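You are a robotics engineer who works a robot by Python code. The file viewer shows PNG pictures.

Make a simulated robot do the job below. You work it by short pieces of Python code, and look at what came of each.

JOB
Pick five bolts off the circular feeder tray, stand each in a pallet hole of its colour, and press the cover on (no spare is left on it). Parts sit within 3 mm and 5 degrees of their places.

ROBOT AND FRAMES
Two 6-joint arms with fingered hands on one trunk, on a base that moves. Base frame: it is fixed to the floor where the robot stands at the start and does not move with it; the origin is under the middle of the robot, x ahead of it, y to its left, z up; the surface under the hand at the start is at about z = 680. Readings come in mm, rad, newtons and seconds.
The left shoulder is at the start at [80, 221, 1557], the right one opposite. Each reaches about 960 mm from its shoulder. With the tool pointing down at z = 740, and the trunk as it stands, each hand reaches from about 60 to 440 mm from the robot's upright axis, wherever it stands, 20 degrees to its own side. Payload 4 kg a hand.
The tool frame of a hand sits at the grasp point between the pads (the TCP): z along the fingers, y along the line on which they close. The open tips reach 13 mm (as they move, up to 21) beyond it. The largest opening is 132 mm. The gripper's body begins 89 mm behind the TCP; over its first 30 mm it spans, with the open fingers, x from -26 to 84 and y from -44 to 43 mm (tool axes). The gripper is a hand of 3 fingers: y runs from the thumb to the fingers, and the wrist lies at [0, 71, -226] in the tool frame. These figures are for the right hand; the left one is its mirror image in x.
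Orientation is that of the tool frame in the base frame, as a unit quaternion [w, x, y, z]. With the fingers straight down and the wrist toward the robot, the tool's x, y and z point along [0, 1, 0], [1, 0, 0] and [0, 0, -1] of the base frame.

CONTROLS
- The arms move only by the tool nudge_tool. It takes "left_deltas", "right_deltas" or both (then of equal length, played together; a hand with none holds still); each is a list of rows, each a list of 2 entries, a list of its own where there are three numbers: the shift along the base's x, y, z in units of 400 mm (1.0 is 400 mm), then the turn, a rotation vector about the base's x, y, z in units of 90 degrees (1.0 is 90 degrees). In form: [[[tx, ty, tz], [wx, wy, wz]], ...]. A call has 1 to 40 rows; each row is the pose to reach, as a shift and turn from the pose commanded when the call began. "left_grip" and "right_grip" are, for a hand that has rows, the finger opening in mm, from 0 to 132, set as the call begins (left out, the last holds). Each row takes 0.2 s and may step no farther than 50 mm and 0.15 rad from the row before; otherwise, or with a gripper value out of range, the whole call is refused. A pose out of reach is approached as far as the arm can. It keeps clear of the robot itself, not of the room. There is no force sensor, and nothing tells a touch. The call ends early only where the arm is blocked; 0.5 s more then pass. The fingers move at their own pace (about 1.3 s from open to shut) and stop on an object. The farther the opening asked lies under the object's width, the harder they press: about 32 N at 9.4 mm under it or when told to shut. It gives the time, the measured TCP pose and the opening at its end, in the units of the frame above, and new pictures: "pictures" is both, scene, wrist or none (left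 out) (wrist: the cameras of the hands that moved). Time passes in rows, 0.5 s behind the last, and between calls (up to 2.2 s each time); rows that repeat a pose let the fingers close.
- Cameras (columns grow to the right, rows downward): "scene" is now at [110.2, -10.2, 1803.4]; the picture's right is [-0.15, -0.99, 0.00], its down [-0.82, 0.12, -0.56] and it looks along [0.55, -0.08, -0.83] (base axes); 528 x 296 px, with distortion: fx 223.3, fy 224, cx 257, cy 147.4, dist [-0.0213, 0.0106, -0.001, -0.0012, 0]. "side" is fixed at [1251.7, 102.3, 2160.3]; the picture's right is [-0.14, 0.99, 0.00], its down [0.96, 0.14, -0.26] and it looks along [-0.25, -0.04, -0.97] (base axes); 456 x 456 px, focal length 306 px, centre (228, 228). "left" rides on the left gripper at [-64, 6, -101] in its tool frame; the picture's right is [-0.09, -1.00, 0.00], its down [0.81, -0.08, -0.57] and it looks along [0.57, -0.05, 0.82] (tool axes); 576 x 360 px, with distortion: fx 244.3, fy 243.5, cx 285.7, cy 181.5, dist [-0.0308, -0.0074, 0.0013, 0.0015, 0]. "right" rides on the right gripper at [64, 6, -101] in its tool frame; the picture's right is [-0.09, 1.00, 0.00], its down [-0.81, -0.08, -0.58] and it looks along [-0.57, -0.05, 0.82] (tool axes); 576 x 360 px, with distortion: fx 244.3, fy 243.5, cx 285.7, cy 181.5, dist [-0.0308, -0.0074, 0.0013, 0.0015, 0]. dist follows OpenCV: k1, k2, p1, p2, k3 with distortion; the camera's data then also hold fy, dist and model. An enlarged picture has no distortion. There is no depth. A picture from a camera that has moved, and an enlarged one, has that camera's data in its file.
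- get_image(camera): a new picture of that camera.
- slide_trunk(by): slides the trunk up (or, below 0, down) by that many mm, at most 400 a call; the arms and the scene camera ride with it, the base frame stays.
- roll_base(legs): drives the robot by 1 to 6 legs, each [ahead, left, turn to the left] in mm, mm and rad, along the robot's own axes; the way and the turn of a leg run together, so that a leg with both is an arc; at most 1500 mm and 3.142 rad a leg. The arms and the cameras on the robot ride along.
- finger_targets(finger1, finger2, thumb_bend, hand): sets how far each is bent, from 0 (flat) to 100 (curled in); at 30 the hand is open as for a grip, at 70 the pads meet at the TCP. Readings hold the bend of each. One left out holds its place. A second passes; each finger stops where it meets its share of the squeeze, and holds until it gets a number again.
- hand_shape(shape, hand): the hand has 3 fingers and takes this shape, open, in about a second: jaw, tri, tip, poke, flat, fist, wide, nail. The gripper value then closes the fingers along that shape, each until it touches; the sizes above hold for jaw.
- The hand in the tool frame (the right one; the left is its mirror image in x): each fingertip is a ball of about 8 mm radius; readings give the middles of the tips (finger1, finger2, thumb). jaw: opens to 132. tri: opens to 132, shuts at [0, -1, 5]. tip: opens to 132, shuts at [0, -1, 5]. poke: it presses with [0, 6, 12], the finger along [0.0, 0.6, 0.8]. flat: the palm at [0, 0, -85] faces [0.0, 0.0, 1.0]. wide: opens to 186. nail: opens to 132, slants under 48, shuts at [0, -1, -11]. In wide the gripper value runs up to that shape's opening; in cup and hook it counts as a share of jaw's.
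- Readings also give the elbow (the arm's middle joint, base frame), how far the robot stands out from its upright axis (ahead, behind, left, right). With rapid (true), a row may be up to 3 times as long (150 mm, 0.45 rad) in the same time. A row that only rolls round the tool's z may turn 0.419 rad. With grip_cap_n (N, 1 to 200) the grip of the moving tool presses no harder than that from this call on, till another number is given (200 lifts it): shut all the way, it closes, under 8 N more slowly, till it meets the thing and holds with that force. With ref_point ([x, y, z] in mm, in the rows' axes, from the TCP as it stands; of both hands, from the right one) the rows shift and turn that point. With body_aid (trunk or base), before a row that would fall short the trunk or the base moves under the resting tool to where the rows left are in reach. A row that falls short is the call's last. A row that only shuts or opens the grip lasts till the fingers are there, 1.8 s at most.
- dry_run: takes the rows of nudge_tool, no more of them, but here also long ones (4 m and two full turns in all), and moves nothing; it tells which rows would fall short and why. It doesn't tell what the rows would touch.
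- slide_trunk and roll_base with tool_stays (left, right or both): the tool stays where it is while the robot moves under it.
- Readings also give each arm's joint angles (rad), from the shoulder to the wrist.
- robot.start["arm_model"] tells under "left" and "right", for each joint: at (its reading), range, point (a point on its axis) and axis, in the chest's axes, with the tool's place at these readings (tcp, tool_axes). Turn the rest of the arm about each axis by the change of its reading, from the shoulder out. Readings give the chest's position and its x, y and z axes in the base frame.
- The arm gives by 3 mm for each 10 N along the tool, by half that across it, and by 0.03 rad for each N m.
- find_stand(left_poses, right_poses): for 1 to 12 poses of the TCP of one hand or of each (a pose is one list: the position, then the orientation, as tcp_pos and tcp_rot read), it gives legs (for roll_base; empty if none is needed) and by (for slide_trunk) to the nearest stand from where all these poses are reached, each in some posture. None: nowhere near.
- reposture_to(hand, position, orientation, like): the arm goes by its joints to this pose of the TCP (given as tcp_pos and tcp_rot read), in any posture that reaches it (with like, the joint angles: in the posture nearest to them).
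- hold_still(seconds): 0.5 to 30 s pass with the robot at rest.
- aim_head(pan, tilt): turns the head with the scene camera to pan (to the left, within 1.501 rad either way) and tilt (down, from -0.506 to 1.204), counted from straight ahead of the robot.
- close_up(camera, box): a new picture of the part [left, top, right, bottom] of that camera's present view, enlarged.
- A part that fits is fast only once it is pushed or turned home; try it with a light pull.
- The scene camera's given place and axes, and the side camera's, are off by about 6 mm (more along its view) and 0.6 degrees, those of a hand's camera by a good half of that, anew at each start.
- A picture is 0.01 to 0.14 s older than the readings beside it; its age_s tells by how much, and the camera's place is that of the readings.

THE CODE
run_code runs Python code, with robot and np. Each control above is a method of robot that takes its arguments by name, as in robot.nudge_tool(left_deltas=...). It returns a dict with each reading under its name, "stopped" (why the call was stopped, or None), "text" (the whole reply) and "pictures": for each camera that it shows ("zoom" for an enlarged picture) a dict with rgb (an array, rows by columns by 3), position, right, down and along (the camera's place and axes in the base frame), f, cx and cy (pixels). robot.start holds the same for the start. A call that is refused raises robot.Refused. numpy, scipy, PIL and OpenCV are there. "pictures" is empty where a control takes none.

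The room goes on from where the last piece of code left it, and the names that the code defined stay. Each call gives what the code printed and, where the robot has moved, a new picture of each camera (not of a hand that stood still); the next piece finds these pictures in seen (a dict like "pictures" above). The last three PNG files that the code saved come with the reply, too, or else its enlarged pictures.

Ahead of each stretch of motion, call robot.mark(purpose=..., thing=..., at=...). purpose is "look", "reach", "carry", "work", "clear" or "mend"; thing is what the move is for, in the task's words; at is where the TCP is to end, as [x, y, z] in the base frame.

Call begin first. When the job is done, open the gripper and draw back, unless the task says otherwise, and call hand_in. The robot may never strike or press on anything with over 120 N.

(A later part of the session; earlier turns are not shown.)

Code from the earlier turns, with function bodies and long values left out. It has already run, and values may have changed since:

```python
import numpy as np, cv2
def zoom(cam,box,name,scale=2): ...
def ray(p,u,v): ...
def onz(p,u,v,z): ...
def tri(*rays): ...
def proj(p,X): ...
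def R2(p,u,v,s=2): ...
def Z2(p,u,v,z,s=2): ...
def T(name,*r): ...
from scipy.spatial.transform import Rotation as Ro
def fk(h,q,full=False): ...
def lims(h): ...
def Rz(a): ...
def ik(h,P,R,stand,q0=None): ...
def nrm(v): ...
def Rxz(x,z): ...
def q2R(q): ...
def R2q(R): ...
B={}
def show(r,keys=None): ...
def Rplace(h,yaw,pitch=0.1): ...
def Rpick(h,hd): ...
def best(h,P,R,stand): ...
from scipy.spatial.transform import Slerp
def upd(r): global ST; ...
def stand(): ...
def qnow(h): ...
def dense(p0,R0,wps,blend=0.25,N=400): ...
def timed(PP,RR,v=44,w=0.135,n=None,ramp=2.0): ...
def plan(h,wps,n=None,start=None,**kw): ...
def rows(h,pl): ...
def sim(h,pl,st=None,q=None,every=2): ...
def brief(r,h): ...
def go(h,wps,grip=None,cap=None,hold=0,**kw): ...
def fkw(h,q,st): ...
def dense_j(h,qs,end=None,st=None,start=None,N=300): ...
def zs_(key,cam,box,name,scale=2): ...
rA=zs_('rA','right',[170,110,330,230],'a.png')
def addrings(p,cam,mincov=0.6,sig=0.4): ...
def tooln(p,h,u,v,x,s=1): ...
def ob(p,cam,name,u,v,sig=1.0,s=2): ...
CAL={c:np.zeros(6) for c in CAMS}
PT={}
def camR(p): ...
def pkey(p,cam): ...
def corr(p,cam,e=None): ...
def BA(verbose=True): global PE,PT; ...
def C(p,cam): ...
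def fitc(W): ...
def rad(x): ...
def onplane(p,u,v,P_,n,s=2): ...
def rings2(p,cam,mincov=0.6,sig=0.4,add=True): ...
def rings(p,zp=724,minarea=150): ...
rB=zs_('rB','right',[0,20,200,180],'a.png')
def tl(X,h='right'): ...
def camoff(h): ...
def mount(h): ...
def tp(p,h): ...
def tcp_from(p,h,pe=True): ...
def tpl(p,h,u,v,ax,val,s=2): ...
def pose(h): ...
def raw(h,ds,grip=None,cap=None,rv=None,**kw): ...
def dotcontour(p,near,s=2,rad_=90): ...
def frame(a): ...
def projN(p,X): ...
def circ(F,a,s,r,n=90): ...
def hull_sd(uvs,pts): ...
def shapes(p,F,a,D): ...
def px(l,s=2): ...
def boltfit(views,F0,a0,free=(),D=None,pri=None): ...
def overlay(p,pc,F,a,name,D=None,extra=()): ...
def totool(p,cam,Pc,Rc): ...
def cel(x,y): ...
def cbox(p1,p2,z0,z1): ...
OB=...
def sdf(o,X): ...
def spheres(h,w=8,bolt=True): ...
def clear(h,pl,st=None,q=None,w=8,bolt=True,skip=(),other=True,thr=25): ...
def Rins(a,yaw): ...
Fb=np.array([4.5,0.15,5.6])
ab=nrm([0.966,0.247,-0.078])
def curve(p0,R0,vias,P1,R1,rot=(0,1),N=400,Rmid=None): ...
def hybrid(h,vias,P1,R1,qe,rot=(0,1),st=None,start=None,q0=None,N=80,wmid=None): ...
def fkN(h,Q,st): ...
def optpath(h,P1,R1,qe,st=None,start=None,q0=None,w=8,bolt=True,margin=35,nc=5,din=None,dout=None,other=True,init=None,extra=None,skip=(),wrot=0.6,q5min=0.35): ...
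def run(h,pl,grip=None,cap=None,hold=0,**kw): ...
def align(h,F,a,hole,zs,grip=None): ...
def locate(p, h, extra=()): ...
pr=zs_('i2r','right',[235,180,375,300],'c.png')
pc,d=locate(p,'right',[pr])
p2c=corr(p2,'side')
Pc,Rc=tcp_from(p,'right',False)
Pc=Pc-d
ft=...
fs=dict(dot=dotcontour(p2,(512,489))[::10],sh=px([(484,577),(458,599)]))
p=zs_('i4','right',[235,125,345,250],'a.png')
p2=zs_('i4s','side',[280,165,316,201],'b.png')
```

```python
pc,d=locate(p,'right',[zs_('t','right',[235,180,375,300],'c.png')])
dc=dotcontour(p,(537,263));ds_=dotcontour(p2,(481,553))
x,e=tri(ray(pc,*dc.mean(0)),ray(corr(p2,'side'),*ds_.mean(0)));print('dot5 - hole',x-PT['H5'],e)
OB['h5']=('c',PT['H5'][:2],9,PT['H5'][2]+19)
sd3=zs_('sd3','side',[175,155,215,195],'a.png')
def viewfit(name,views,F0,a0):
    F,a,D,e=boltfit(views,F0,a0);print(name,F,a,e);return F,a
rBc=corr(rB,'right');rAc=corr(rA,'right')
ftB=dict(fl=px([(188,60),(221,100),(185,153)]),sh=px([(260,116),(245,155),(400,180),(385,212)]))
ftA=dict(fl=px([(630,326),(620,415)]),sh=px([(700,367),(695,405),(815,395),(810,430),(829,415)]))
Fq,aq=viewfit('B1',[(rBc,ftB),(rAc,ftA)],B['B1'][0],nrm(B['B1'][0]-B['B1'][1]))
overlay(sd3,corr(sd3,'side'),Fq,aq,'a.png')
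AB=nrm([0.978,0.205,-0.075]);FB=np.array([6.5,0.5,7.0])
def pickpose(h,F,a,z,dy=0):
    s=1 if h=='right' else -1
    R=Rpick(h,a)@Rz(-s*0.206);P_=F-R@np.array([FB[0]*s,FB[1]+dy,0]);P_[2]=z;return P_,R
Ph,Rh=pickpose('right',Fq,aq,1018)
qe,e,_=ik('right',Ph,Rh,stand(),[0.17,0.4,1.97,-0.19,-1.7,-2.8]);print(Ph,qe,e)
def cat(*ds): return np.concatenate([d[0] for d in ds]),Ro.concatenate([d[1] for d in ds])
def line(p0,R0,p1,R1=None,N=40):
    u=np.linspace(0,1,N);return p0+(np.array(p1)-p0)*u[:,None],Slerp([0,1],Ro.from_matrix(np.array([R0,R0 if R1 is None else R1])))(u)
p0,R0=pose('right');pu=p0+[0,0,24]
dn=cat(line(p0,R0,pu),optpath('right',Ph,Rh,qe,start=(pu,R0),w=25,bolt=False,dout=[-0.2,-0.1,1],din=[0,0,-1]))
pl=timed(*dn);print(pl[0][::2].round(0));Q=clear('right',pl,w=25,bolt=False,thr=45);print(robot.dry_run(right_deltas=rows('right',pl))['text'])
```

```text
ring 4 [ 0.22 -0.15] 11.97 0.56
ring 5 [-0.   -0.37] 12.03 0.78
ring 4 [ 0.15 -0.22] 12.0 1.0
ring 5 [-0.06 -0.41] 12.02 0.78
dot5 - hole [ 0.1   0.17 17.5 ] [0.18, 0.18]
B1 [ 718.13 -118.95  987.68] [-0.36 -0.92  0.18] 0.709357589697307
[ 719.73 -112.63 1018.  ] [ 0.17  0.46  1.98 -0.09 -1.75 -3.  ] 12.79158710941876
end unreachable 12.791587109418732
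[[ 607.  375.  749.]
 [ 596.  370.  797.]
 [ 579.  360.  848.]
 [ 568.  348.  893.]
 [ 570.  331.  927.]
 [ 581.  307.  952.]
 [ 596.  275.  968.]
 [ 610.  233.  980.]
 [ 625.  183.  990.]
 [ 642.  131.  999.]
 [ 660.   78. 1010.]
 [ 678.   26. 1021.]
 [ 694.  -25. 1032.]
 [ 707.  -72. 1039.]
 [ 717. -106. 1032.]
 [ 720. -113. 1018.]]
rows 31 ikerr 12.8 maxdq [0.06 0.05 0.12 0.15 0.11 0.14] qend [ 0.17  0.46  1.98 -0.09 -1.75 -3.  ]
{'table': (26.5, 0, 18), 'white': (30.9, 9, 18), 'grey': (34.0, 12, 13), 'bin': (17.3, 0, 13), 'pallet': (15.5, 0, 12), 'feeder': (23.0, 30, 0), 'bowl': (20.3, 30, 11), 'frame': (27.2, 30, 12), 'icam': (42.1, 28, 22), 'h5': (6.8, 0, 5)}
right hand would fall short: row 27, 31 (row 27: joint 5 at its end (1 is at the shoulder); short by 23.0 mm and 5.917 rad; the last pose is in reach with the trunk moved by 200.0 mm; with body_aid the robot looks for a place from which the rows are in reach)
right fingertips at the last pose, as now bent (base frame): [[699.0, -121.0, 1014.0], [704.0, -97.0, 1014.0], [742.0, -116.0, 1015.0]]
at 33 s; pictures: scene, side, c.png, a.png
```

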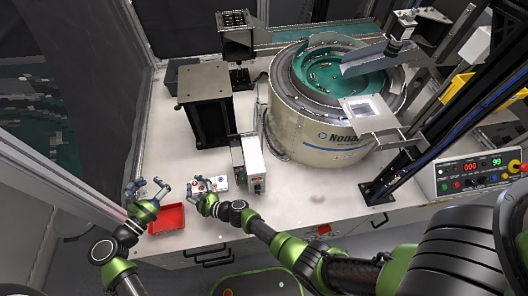

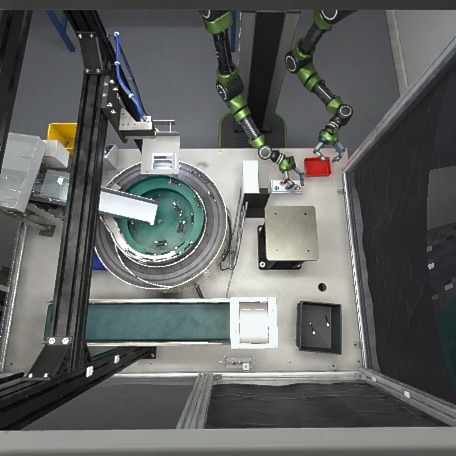

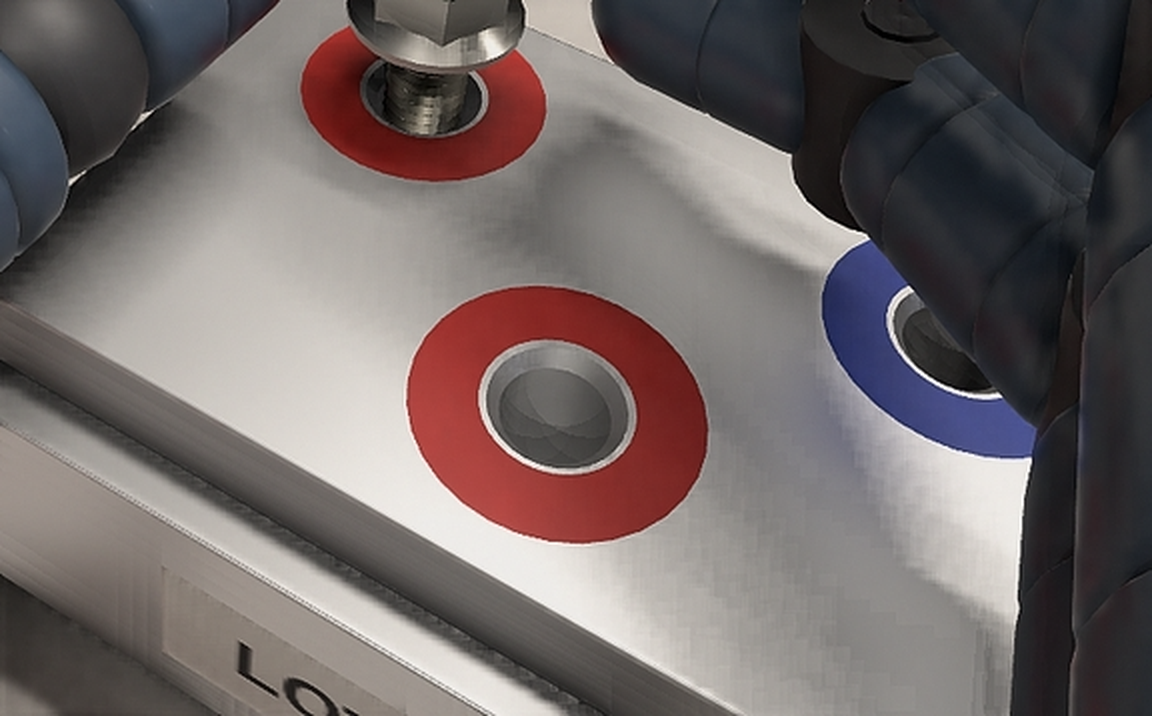

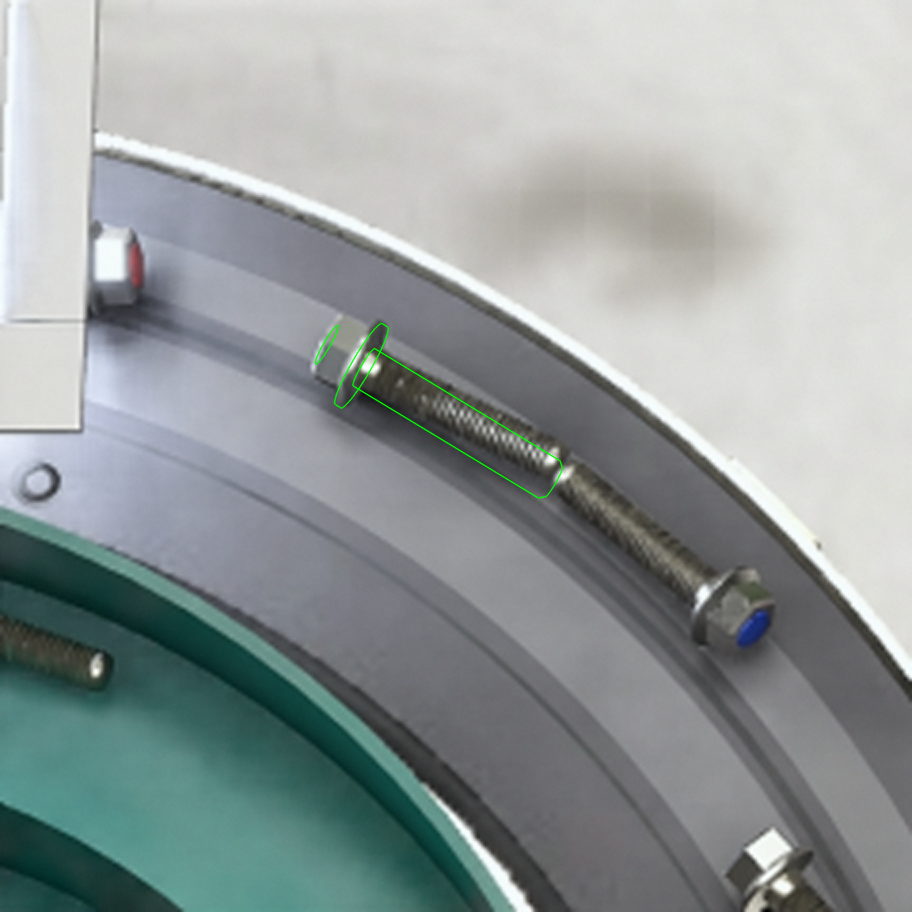

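```python
def pickpose(h,F,a,z,pre=0.206,dy=0):
    s=1 if h=='right' else -1
    R=Rpick(h,a)@Rz(-s*pre);P_=np.array(F)-R@np.array([(FB[0]+(0.206-pre)*4)*s,FB[1]+dy,0]);P_[2]=z;return P_,R
Fq=np.array([718.4,-118.7,990]);aq=nrm([-0.32,-0.94,0.1])
Ph,Rh=pickpose('right',Fq,aq,1018,pre=0.0)
qe,e,_=ik('right',Ph,Rh,stand(),[0.17,0.4,1.97,-0.19,-1.7,-2.8]);print(Ph,qe,e)
dn=cat(line(p0,R0,pu),optpath('right',Ph,Rh,qe,start=(pu,R0),w=25,bolt=False,dout=[-0.2,-0.1,1],din=[0,0,-1]))
pl=timed(*dn);print(pl[0][::2].round(0));Q=clear('right',pl,w=25,bolt=False,thr=45);print(Q[::3]);print(robot.dry_run(right_deltas=rows('right',pl))['text'])
```

```text
[ 721.23 -111.93 1018.  ] [ 0.14  0.47  1.97 -0.2  -1.76 -2.94] 3.4949983852152296e-10
[[ 607.  375.  749.]
 [ 596.  370.  798.]
 [ 579.  360.  850.]
 [ 570.  347.  896.]
 [ 573.  329.  929.]
 [ 587.  304.  953.]
 [ 602.  269.  970.]
 [ 618.  224.  982.]
 [ 635.  172.  991.]
 [ 653.  118. 1001.]
 [ 672.   65. 1012.]
 [ 688.   13. 1024.]
 [ 703.  -39. 1036.]
 [ 714.  -84. 1041.]
 [ 721. -110. 1024.]]
rows 30 ikerr 0.0 maxdq [0.06 0.05 0.12 0.16 0.12 0.14] qend [ 0.14  0.47  1.97 -0.2  -1.76 -2.94]
{'table': (26.7, 0, 18), 'white': (31.4, 9, 18), 'grey': (33.7, 12, 13), 'bin': (17.5, 0, 13), 'pallet': (15.6, 0, 12), 'feeder': (23.0, 29, 0), 'bowl': (18.3, 29, 11), 'frame': (21.7, 29, 12), 'h5': (6.9, 0, 5)}
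[[-0.67  0.11  1.02  1.94 -0.56 -0.65]
 [-0.65 -0.02  1.37  1.48 -0.55 -0.47]
 [-0.57 -0.11  1.67  1.06 -0.73 -0.42]
 [-0.43 -0.1   1.87  0.8  -1.04 -0.55]
 [-0.26 -0.02  1.98  0.65 -1.38 -0.82]
 [-0.09  0.1   2.03  0.53 -1.68 -1.17]
 [ 0.04  0.24  2.05  0.38 -1.86 -1.58]
 [ 0.12  0.37  2.04  0.21 -1.93 -2.01]
 [ 0.17  0.47  2.02  0.04 -1.92 -2.43]
 [ 0.17  0.5   1.99 -0.14 -1.83 -2.83]]
right hand would fall short: row 27 (row 27: joint 5 at its end (1 is at the shoulder); short by 22.0 mm and 5.899 rad; another posture of the arm reaches the last pose; with body_aid the robot looks for a place from which the rows are in reach)
right fingertips at the last pose, as now bent (base frame): [[699.0, -116.0, 1014.0], [708.0, -94.0, 1014.0], [743.0, -119.0, 1015.0]]
at 33 s; pictures: scene, side
```

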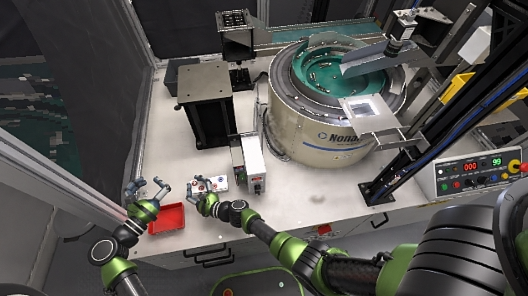

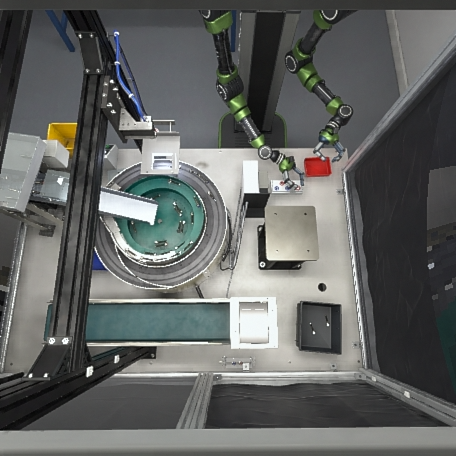

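```python
def rows(h,pl):
    p0,R0=pose(h);Pk,Rk=pl
    rv=(Rk*Ro.from_matrix(R0).inv()).as_rotvec();prev=np.zeros(3)
    for i in range(len(rv)):
        n=np.linalg.norm(rv[i])
        if n>1.5:
            alt=rv[i]*(n-2*np.pi)/n
            if np.linalg.norm(alt-prev)<np.linalg.norm(rv[i]-prev):rv[i]=alt
        prev=rv[i]
    return [[((p-p0)/400).tolist(),(w/(np.pi/2)).tolist()] for p,w in zip(Pk,rv)]
def stepmax(h,pl):
    rw=np.array([[[0,0,0],[0,0,0]]]+rows(h,pl));d=np.linalg.norm(np.diff(rw,axis=0),axis=2).max(0);return d*[400,np.pi/2]
print(stepmax('right',pl))
def ok(h,pl):
    t=robot.dry_run(**{h+'_deltas':rows(h,pl)})['text'];print(t.split('\n')[0]);return 'every row is in reach' in t
if ok('right',pl):
    robot.mark(purpose='reach',thing='blue bolt',at=[721,-112,994])
    r=run('right',pl)
    p=zs_('b1a','right',[190,60,380,250],'a.png')
```

```text
[28.91  0.17]
every row is in reach
stopped None t 40.2
right [725.9, -110.5, 1018.7] [0.003, -0.584, 0.812, 0.003] w 24.2 [[12.5, 21.3, 5.4], [-12.2, 20.5, 5.1], [0.8, -21.4, 3.7]] [62.0, 62.0, 63.0] q [0.143, 0.476, 0.0, 1.974, -0.192, -1.77, -2.939]
base [94.7, 128.3, 0.122] chest [97.9, 127.6, 1322.3]
camtcp [ 723.88 -110.72 1018.71] target [ 721.23 -111.93 1018.  ]
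at 40 s; pictures: scene, right, side, a.png
```

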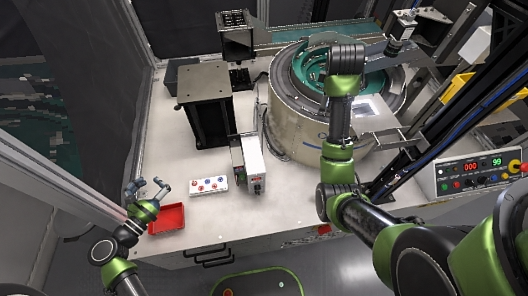

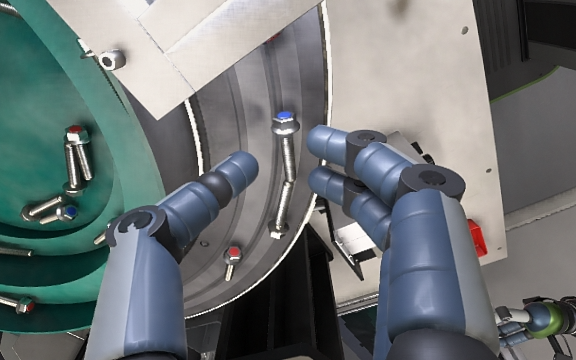

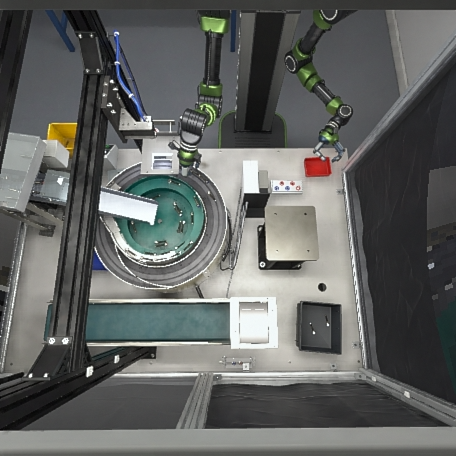

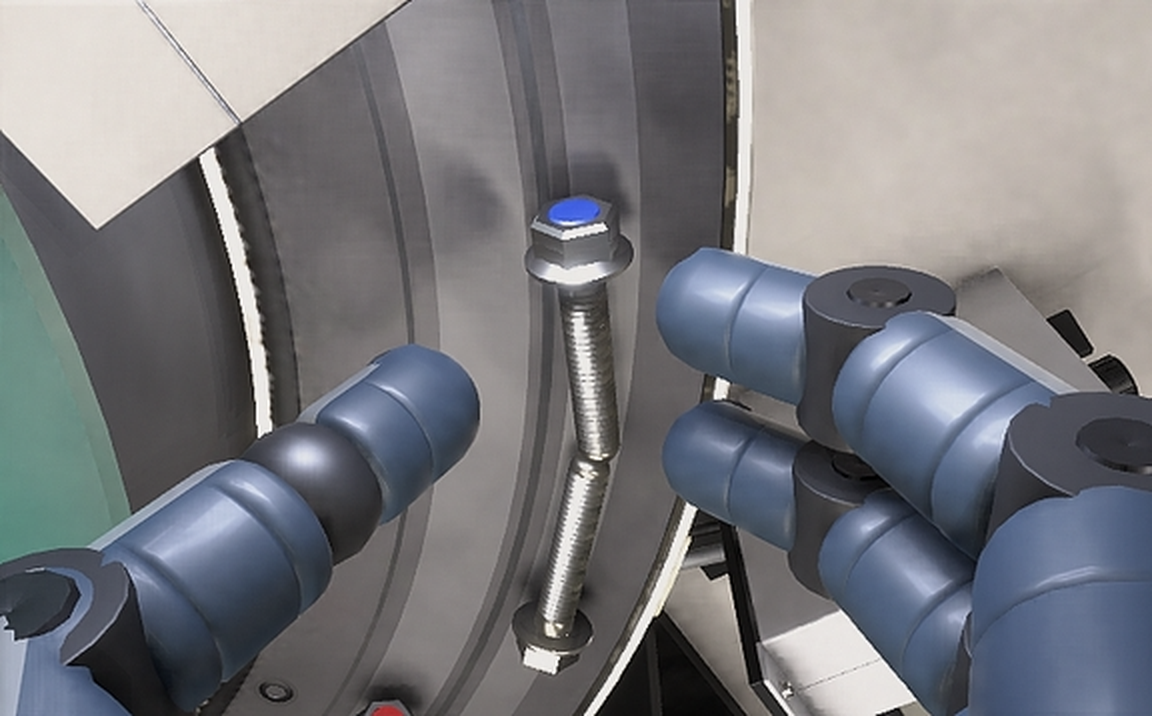

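```python
ob(p,'right','rs2',276,692);ob(p,'right','fc',97,230);ob(p,'right','B3d',385,714,3)
ft=dict(dot=dotcontour(p,(574,211))[::5],fl=px([(525,266),(633,251),(580,286)]),sh=px([(561,300),(607,292),(577,445),(620,440),(600,463)]))
F,a,D,e=boltfit([(tp(p,'right'),ft)],np.array([7,3,28.]),nrm([1,0,-.1]));print('tool',F,a,e)
Pc,Rc=tcp_from(p,'right',False);print('world',Pc+Rc@F,Rc@a)
F2,a2,D,e=boltfit([(tp(p,'right'),ft)],F,a,pri=lambda F,a,d:np.r_[((Pc+Rc@F)[2]-990.2)*2,((Rc@a)[2]-0.11)*100]);print('tool',F2,a2,e,'world',Pc+Rc@F2,Rc@a2)
```

```text
tool [10.33  2.48 30.27] [ 0.99 -0.01 -0.11] 0.27902688637163464
world [ 718.27 -119.47  988.35] [-0.31 -0.94  0.1 ]
tool [10.99  2.55 28.64] [ 0.99 -0.01 -0.12] 0.3145373427901269 world [ 717.99 -120.08  989.99] [-0.31 -0.94  0.11]
at 40 s; pictures: none, as the robot has not moved
```

```python
def descend(h,F,dz,Fx=7.2,Fy=0.5):
    s=1 if h=='right' else -1
    P_,R_=pose(h);d=R_@np.array([F[0]-Fx*s,F[1]-Fy,0]);d[2]=0
    return raw(h,[d*0.7+[0,0,-dz*.25],d+[0,0,-dz*.6],d+[0,0,-dz*.88],d+[0,0,-dz]])
r=descend('right',np.array([10.6,2.5,29.4]),24.3)
p=zs_('b1b','right',[210,100,360,240],'a.png')
```

```text
stopped None t 41.2
right [721.2, -113.6, 994.4] [0.003, -0.584, 0.812, 0.002] w 24.4 [[12.5, 21.3, 5.4], [-12.2, 20.5, 5.1], [0.8, -21.4, 3.7]] [62.0, 62.0, 63.0] q [0.148, 0.424, 0.0, 1.97, -0.185, -1.714, -2.932]
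base [94.7, 128.3, 0.122] chest [97.8, 127.7, 1322.4]
camtcp [ 720.12 -114.28  994.44]
at 41 s; pictures: scene, right, side, a.png
```

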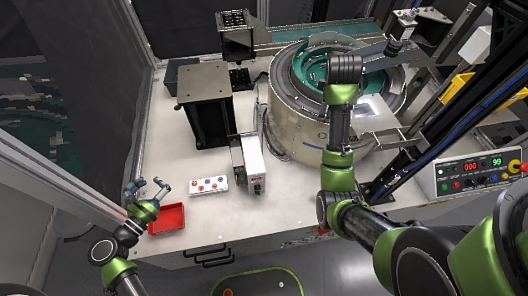

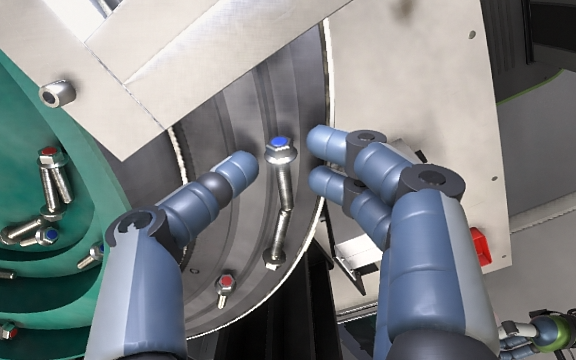

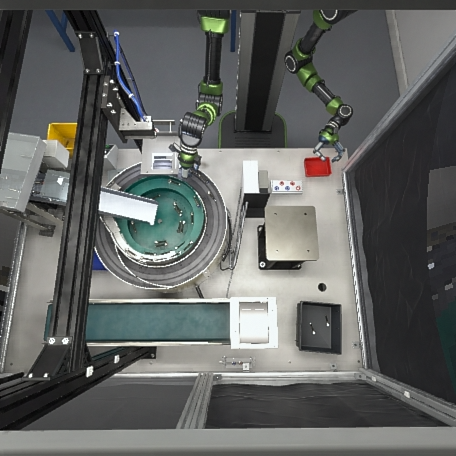

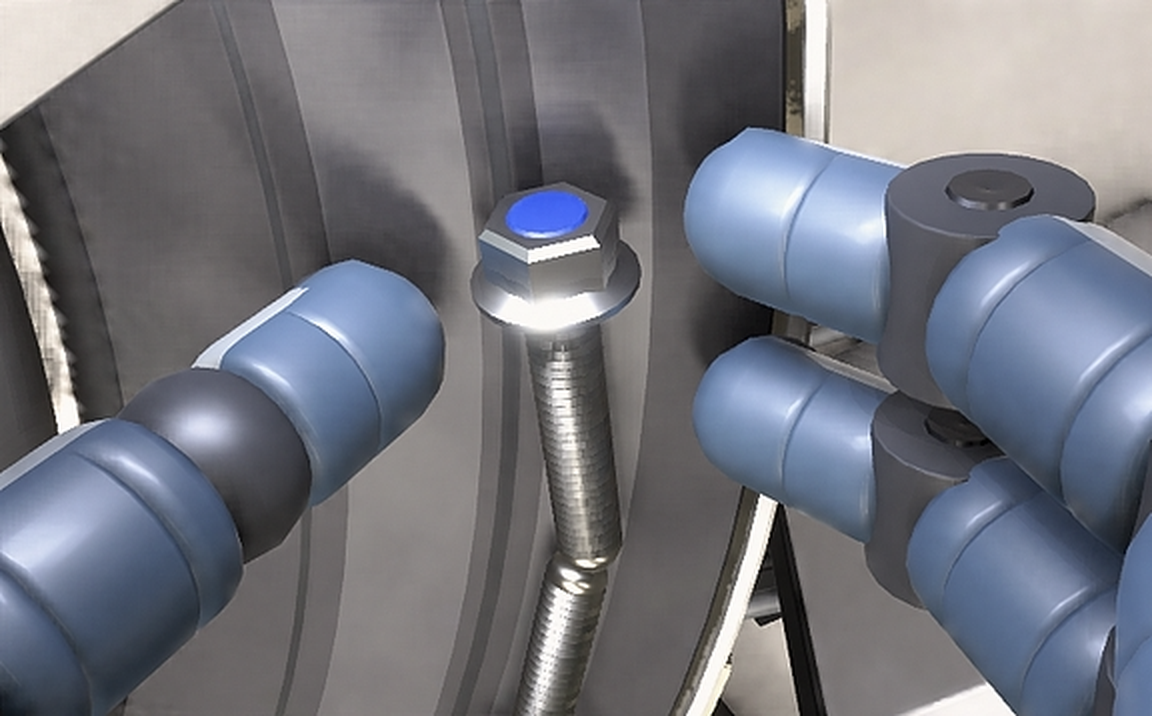

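```python
ft=dict(dot=dotcontour(p,(546,213))[::5],fl=px([(472,288),(640,272),(560,333)]),sh=px([(527,345),(601,330),(557,545),(622,540),(595,571)]))
F,a,D,e=boltfit([(tp(p,'right'),ft)],np.array([7,0,6.]),nrm([1,0,-.1]));print('tool',F,a,e)
if 4.5<F[0]<9.5:
    r=raw('right',[[0,0,0]]*5,grip=0,cap=5)
    p=zs_('b1c','right',[230,120,340,225],'a.png')
    if 4<r['right_grip_width']<10:
        robot.mark(purpose='carry',thing='blue bolt',at=[617,322,739])
        r=raw('right',[[0,0,5],[0,0,13],[0,0,24],[0,0,34],[0,0,38]])
        p=zs_('b1d','right',[230,120,340,225],'b.png')
```

```text
tool [ 5.94 -0.09  6.11] [ 0.99 -0.01 -0.11] 0.2836271096917288
stopped None t 43.1
right [720.8, -113.6, 993.9] [0.002, -0.584, 0.812, 0.002] w 7.0 [[12.6, 14.9, 5.1], [-11.8, 7.7, 4.8], [0.7, -10.9, 3.4]] [66.0, 70.0, 68.0] q [0.148, 0.424, 0.0, 1.97, -0.185, -1.714, -2.932]
base [94.7, 128.3, 0.122] chest [97.7, 127.7, 1322.3]
camtcp [ 719.68 -114.28  993.9 ]
stopped None t 44.5
right [720.9, -113.5, 1032.8] [0.003, -0.584, 0.812, 0.002] w 6.8 [[12.6, 14.9, 5.1], [-11.8, 7.7, 4.8], [-0.3, -10.8, 3.8]] [66.0, 70.0, 68.0] q [0.15, 0.496, 0.0, 1.997, -0.188, -1.81, -2.951]
base [94.7, 128.3, 0.122] chest [98.0, 127.7, 1322.3]
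camtcp [ 721.28 -115.07 1032.86]
at 44 s; pictures: scene, right, side, a.png, b.png
```

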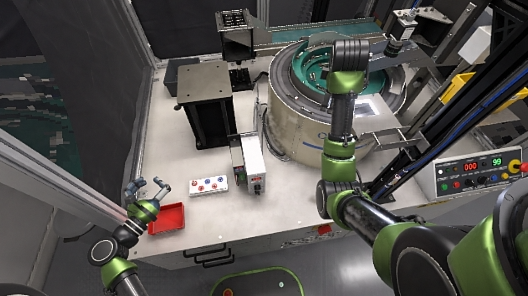

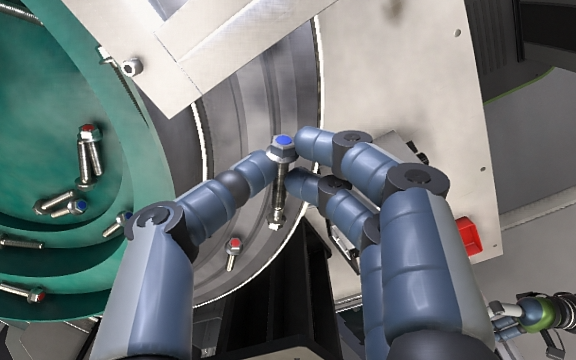

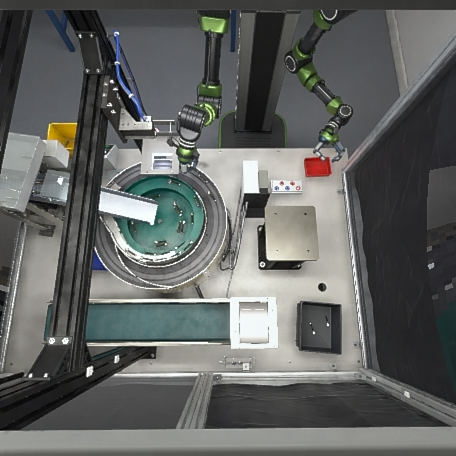

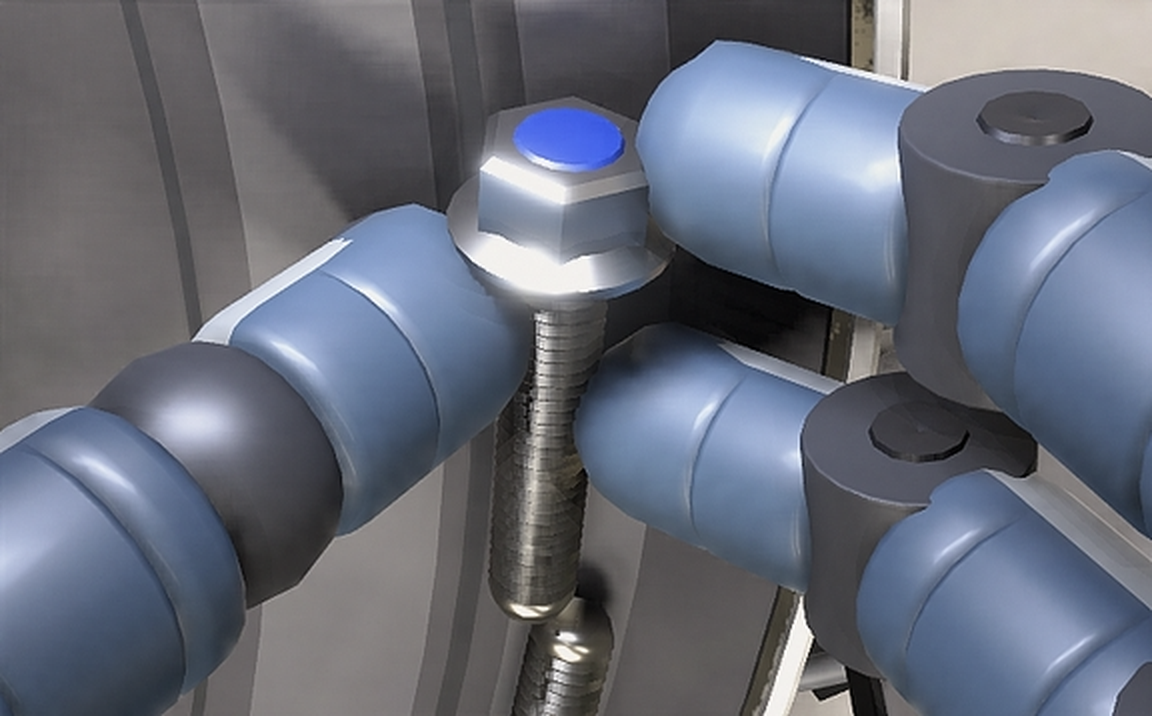

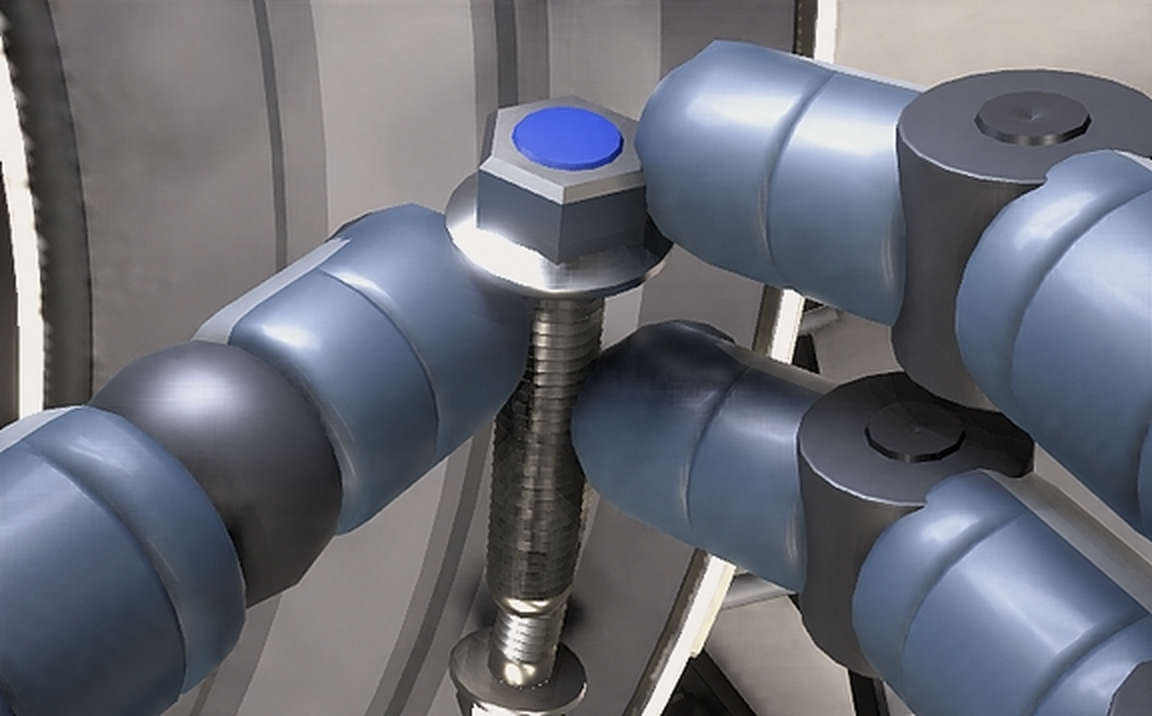

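```python
ft=dict(dot=dotcontour(p,(567,137))[::8],fl=px([(445,215),(560,298),(490,277),(630,290),(668,255)]),sh=px([(496,430),(486,580),(603,315),(583,500),(573,590),(530,617)]))
Fb,ab,D,e=boltfit([(tp(p,'right'),ft)],np.array([6,0,6.]),nrm([1,.15,-.1]));print('tool',Fb,ab,e)
def carry(h,hole,yaw,qs,hz=16,init=None,din=[0.2,0.1,-1]):
    Ri=Rins(ab,yaw);Ppre=PT[hole]+[0,0,hz]-Ri@(Fb-40*ab)
    qe,e,_=ik(h,Ppre,Ri,stand(),qs);q2,e2,_=ik(h,Ppre-[0,0,hz+13],Ri,stand(),qe);print(Ppre,qe,e,q2,e2)
    pl=timed(*optpath(h,Ppre,Ri,qe,din=din,init=init));print(pl[0][::2].round(0));Q=clear(h,pl,thr=45)
    clear(h,(np.array([Ppre-[0,0,hz+12]]),Ro.from_matrix([Ri])),q=q2,w=25,bolt=False)
    return pl,Ppre
pl,Ppre=carry('right','H3',0.55,[-0.6,0,1.2,1.9,-0.5,-0.5])
if ok('right',pl):
    r=run('right',pl)
    p=zs_('j1','right',[220,120,360,270],'a.png');p2=zs_('j1s','side',[270,165,306,201],'b.png')
```

```text
tool [6.5  0.83 6.12] [ 0.98  0.17 -0.12] 0.2850347939424976
[614.86 321.91 765.68] [-0.59 -0.02  1.27  1.71 -0.53 -0.33] 6.755606624125057e-13 [-0.59  0.02  1.13  1.88 -0.55 -0.52] 7.324389319120318e-12
[[ 720. -109. 1033.]
 [ 709.  -64. 1032.]
 [ 697.  -13. 1025.]
 [ 685.   37. 1015.]
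 [ 671.   85. 1005.]
 [ 656.  131.  995.]
 [ 641.  177.  986.]
 [ 627.  221.  978.]
 [ 615.  261.  968.]
 [ 602.  294.  955.]
 [ 590.  317.  937.]
 [ 583.  331.  911.]
 [ 586.  335.  873.]
 [ 598.  331.  821.]
 [ 613.  323.  772.]]
rows 30 ikerr 0.0 maxdq [0.05 0.04 0.09 0.15 0.11 0.14] qend [-0.59 -0.02  1.27  1.71 -0.53 -0.33]
{'white': (29.0, 29, 20), 'grey': (25.8, 29, 9), 'pallet': (12.0, 29, 23), 'feeder': (33.1, 3, 10), 'bowl': (32.7, 0, 11), 'frame': (29.4, 0, 11), 'icam': (43.2, 0, 21), 'h5': (36.7, 29, 11)}
rows 1 ikerr 0.0 maxdq 0 qend [-0.59  0.02  1.13  1.87 -0.55 -0.51]
{'table': (23.0, 0, 18), 'pallet': (3.7, 0, 5), 'h5': (20.4, 0, 10)}
every row is in reach
stopped None t 50.9
right [613.4, 323.9, 763.9] [-0.124, 0.7, 0.263, 0.653] w 7.3 [[11.4, 14.0, 3.9], [-11.5, 6.9, 5.0], [0.5, -12.1, 4.5]] [67.0, 70.0, 68.0] q [-0.604, -0.019, 0.0, 1.269, 1.733, -0.52, -0.354]
base [94.7, 128.3, 0.122] chest [97.6, 129.2, 1322.2]
camtcp [613.91 323.11 763.58] target [614.86 321.91 765.68]
at 51 s; pictures: scene, right, side, a.png, b.png
```

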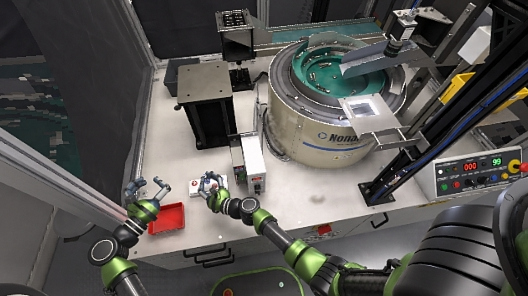

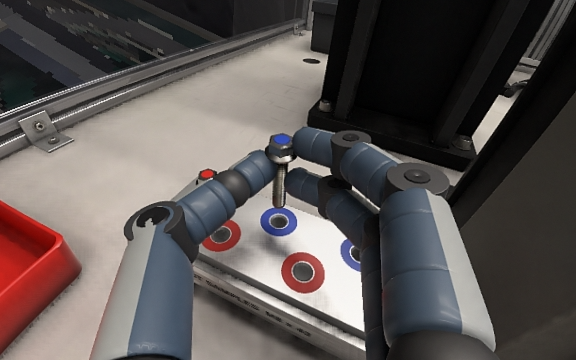

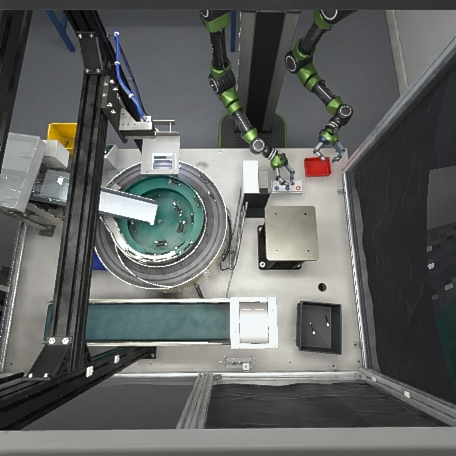

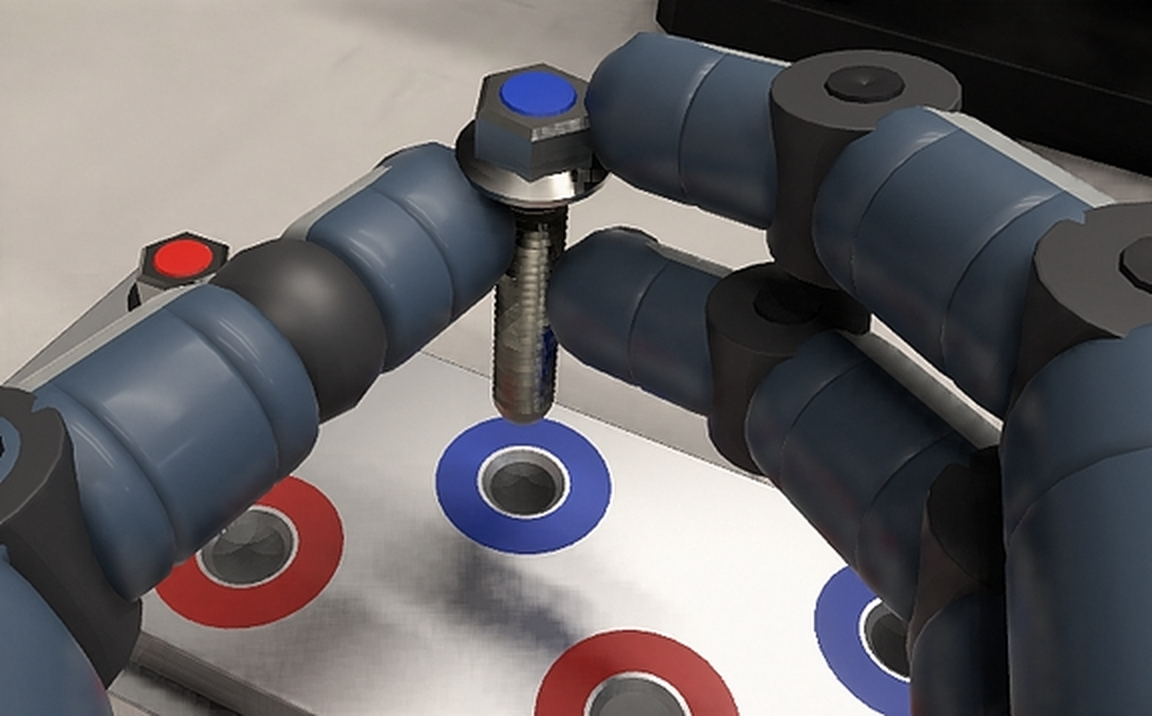

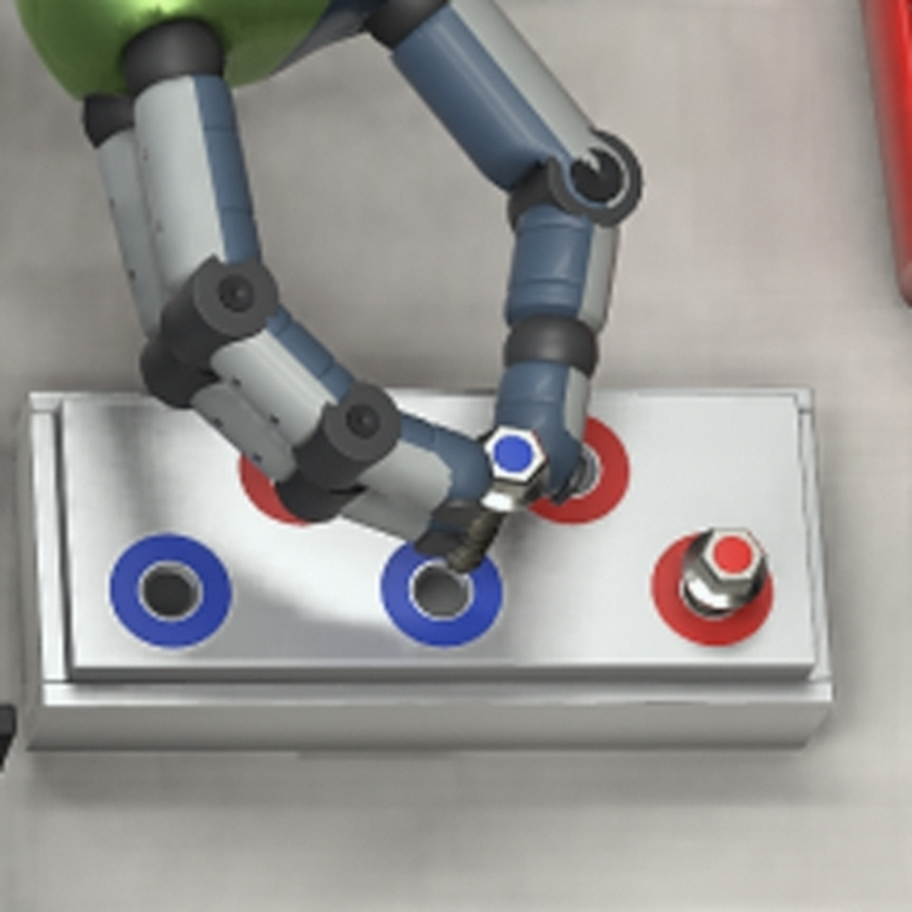

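```python
def measure(h,p,ft,p2,fs,hole,box=[200,190,375,310]):
    pc,d=locate(p,h,[zs_('t',h,box,'t.png')]);p2c=corr(p2,'side');Pc,Rc=tcp_from(p,h,False);Pc=Pc-d
    for vs in ([(pc,ft)],[(pc,ft),(p2c,fs)]):
        F,a,D,e=boltfit(vs,Pc+Rc@Fb,Rc@ab);print('tip-hole',F-40*a-PT[hole],'axis',a*100,'tool',Rc.T@(F-Pc),Rc.T@a,round(e,2))
    return F,a,d
def align(h,F,a,hole,zs,d=np.zeros(3),grip=None):
    P_,R_=pose(h);P_=P_-d;tip=F-40*a;ax=np.cross(a,[0,0,1.]);rv=ax/np.linalg.norm(ax)*np.arcsin(np.linalg.norm(ax))
    ds=[];rs=[]
    for z,fr in zs:
        t=tip+(np.array(hole)-tip)*fr;t[2]=hole[2]+z
        ds.append(t+Ro.from_rotvec(rv*fr).apply(P_-tip)-P_);rs.append(rv*fr)
    return raw(h,ds,rv=rs,grip=grip)
ft=dict(dot=dotcontour(p,(537,93))[::6],fl=px([(455,150),(607,168),(530,209)]),sh=px([(496,290),(493,398),(568,215),(558,350),(555,402),(522,424)]))
fs=dict(dot=dotcontour(p2,(514,453))[::10],sh=px([(487,552),(466,572)]))
F,a,d=measure('right',p,ft,p2,fs,'H3')
if np.linalg.norm((F-40*a-PT['H3'])[:2])<5:
    r=align('right',F,a,PT['H3'],[(10,0.7),(5,1),(2.5,1)],d)
    p=zs_('j2','right',[235,125,345,250],'a.png');p2=zs_('j2s','side',[270,165,306,201],'b.png')
```

```text
ring 4 [0.27 0.21] 12.02 0.64
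ring 3 [0.13 0.33] 11.97 0.97
ring 2 [0.26 0.39] 12.0 1.0
ring 4 [0.22 0.15] 12.03 0.64
ring 3 [0.07 0.26] 11.98 0.97
tip-hole [ 0.43  1.26 14.04] axis [-4.01  1.37 99.91] tool [6.74 0.08 6.56] [ 0.98  0.13 -0.14] 0.41
tip-hole [-0.34  0.83 14.71] axis [-4.2  1.3 99.9] tool [7.29 0.12 5.53] [ 0.98  0.13 -0.15] 0.48
stopped None t 51.9
right [615.1, 320.9, 753.0] [-0.134, 0.713, 0.256, 0.639] w 7.3 [[11.4, 14.0, 3.9], [-11.5, 6.9, 5.0], [0.5, -12.1, 4.5]] [67.0, 70.0, 68.0] q [-0.595, -0.009, 0.0, 1.236, 1.756, -0.539, -0.346]
base [94.7, 128.3, 0.122] chest [97.7, 129.2, 1322.2]
camtcp [615.7  320.99 753.31]
at 52 s; pictures: scene, right, side, t.png, a.png, b.png
```

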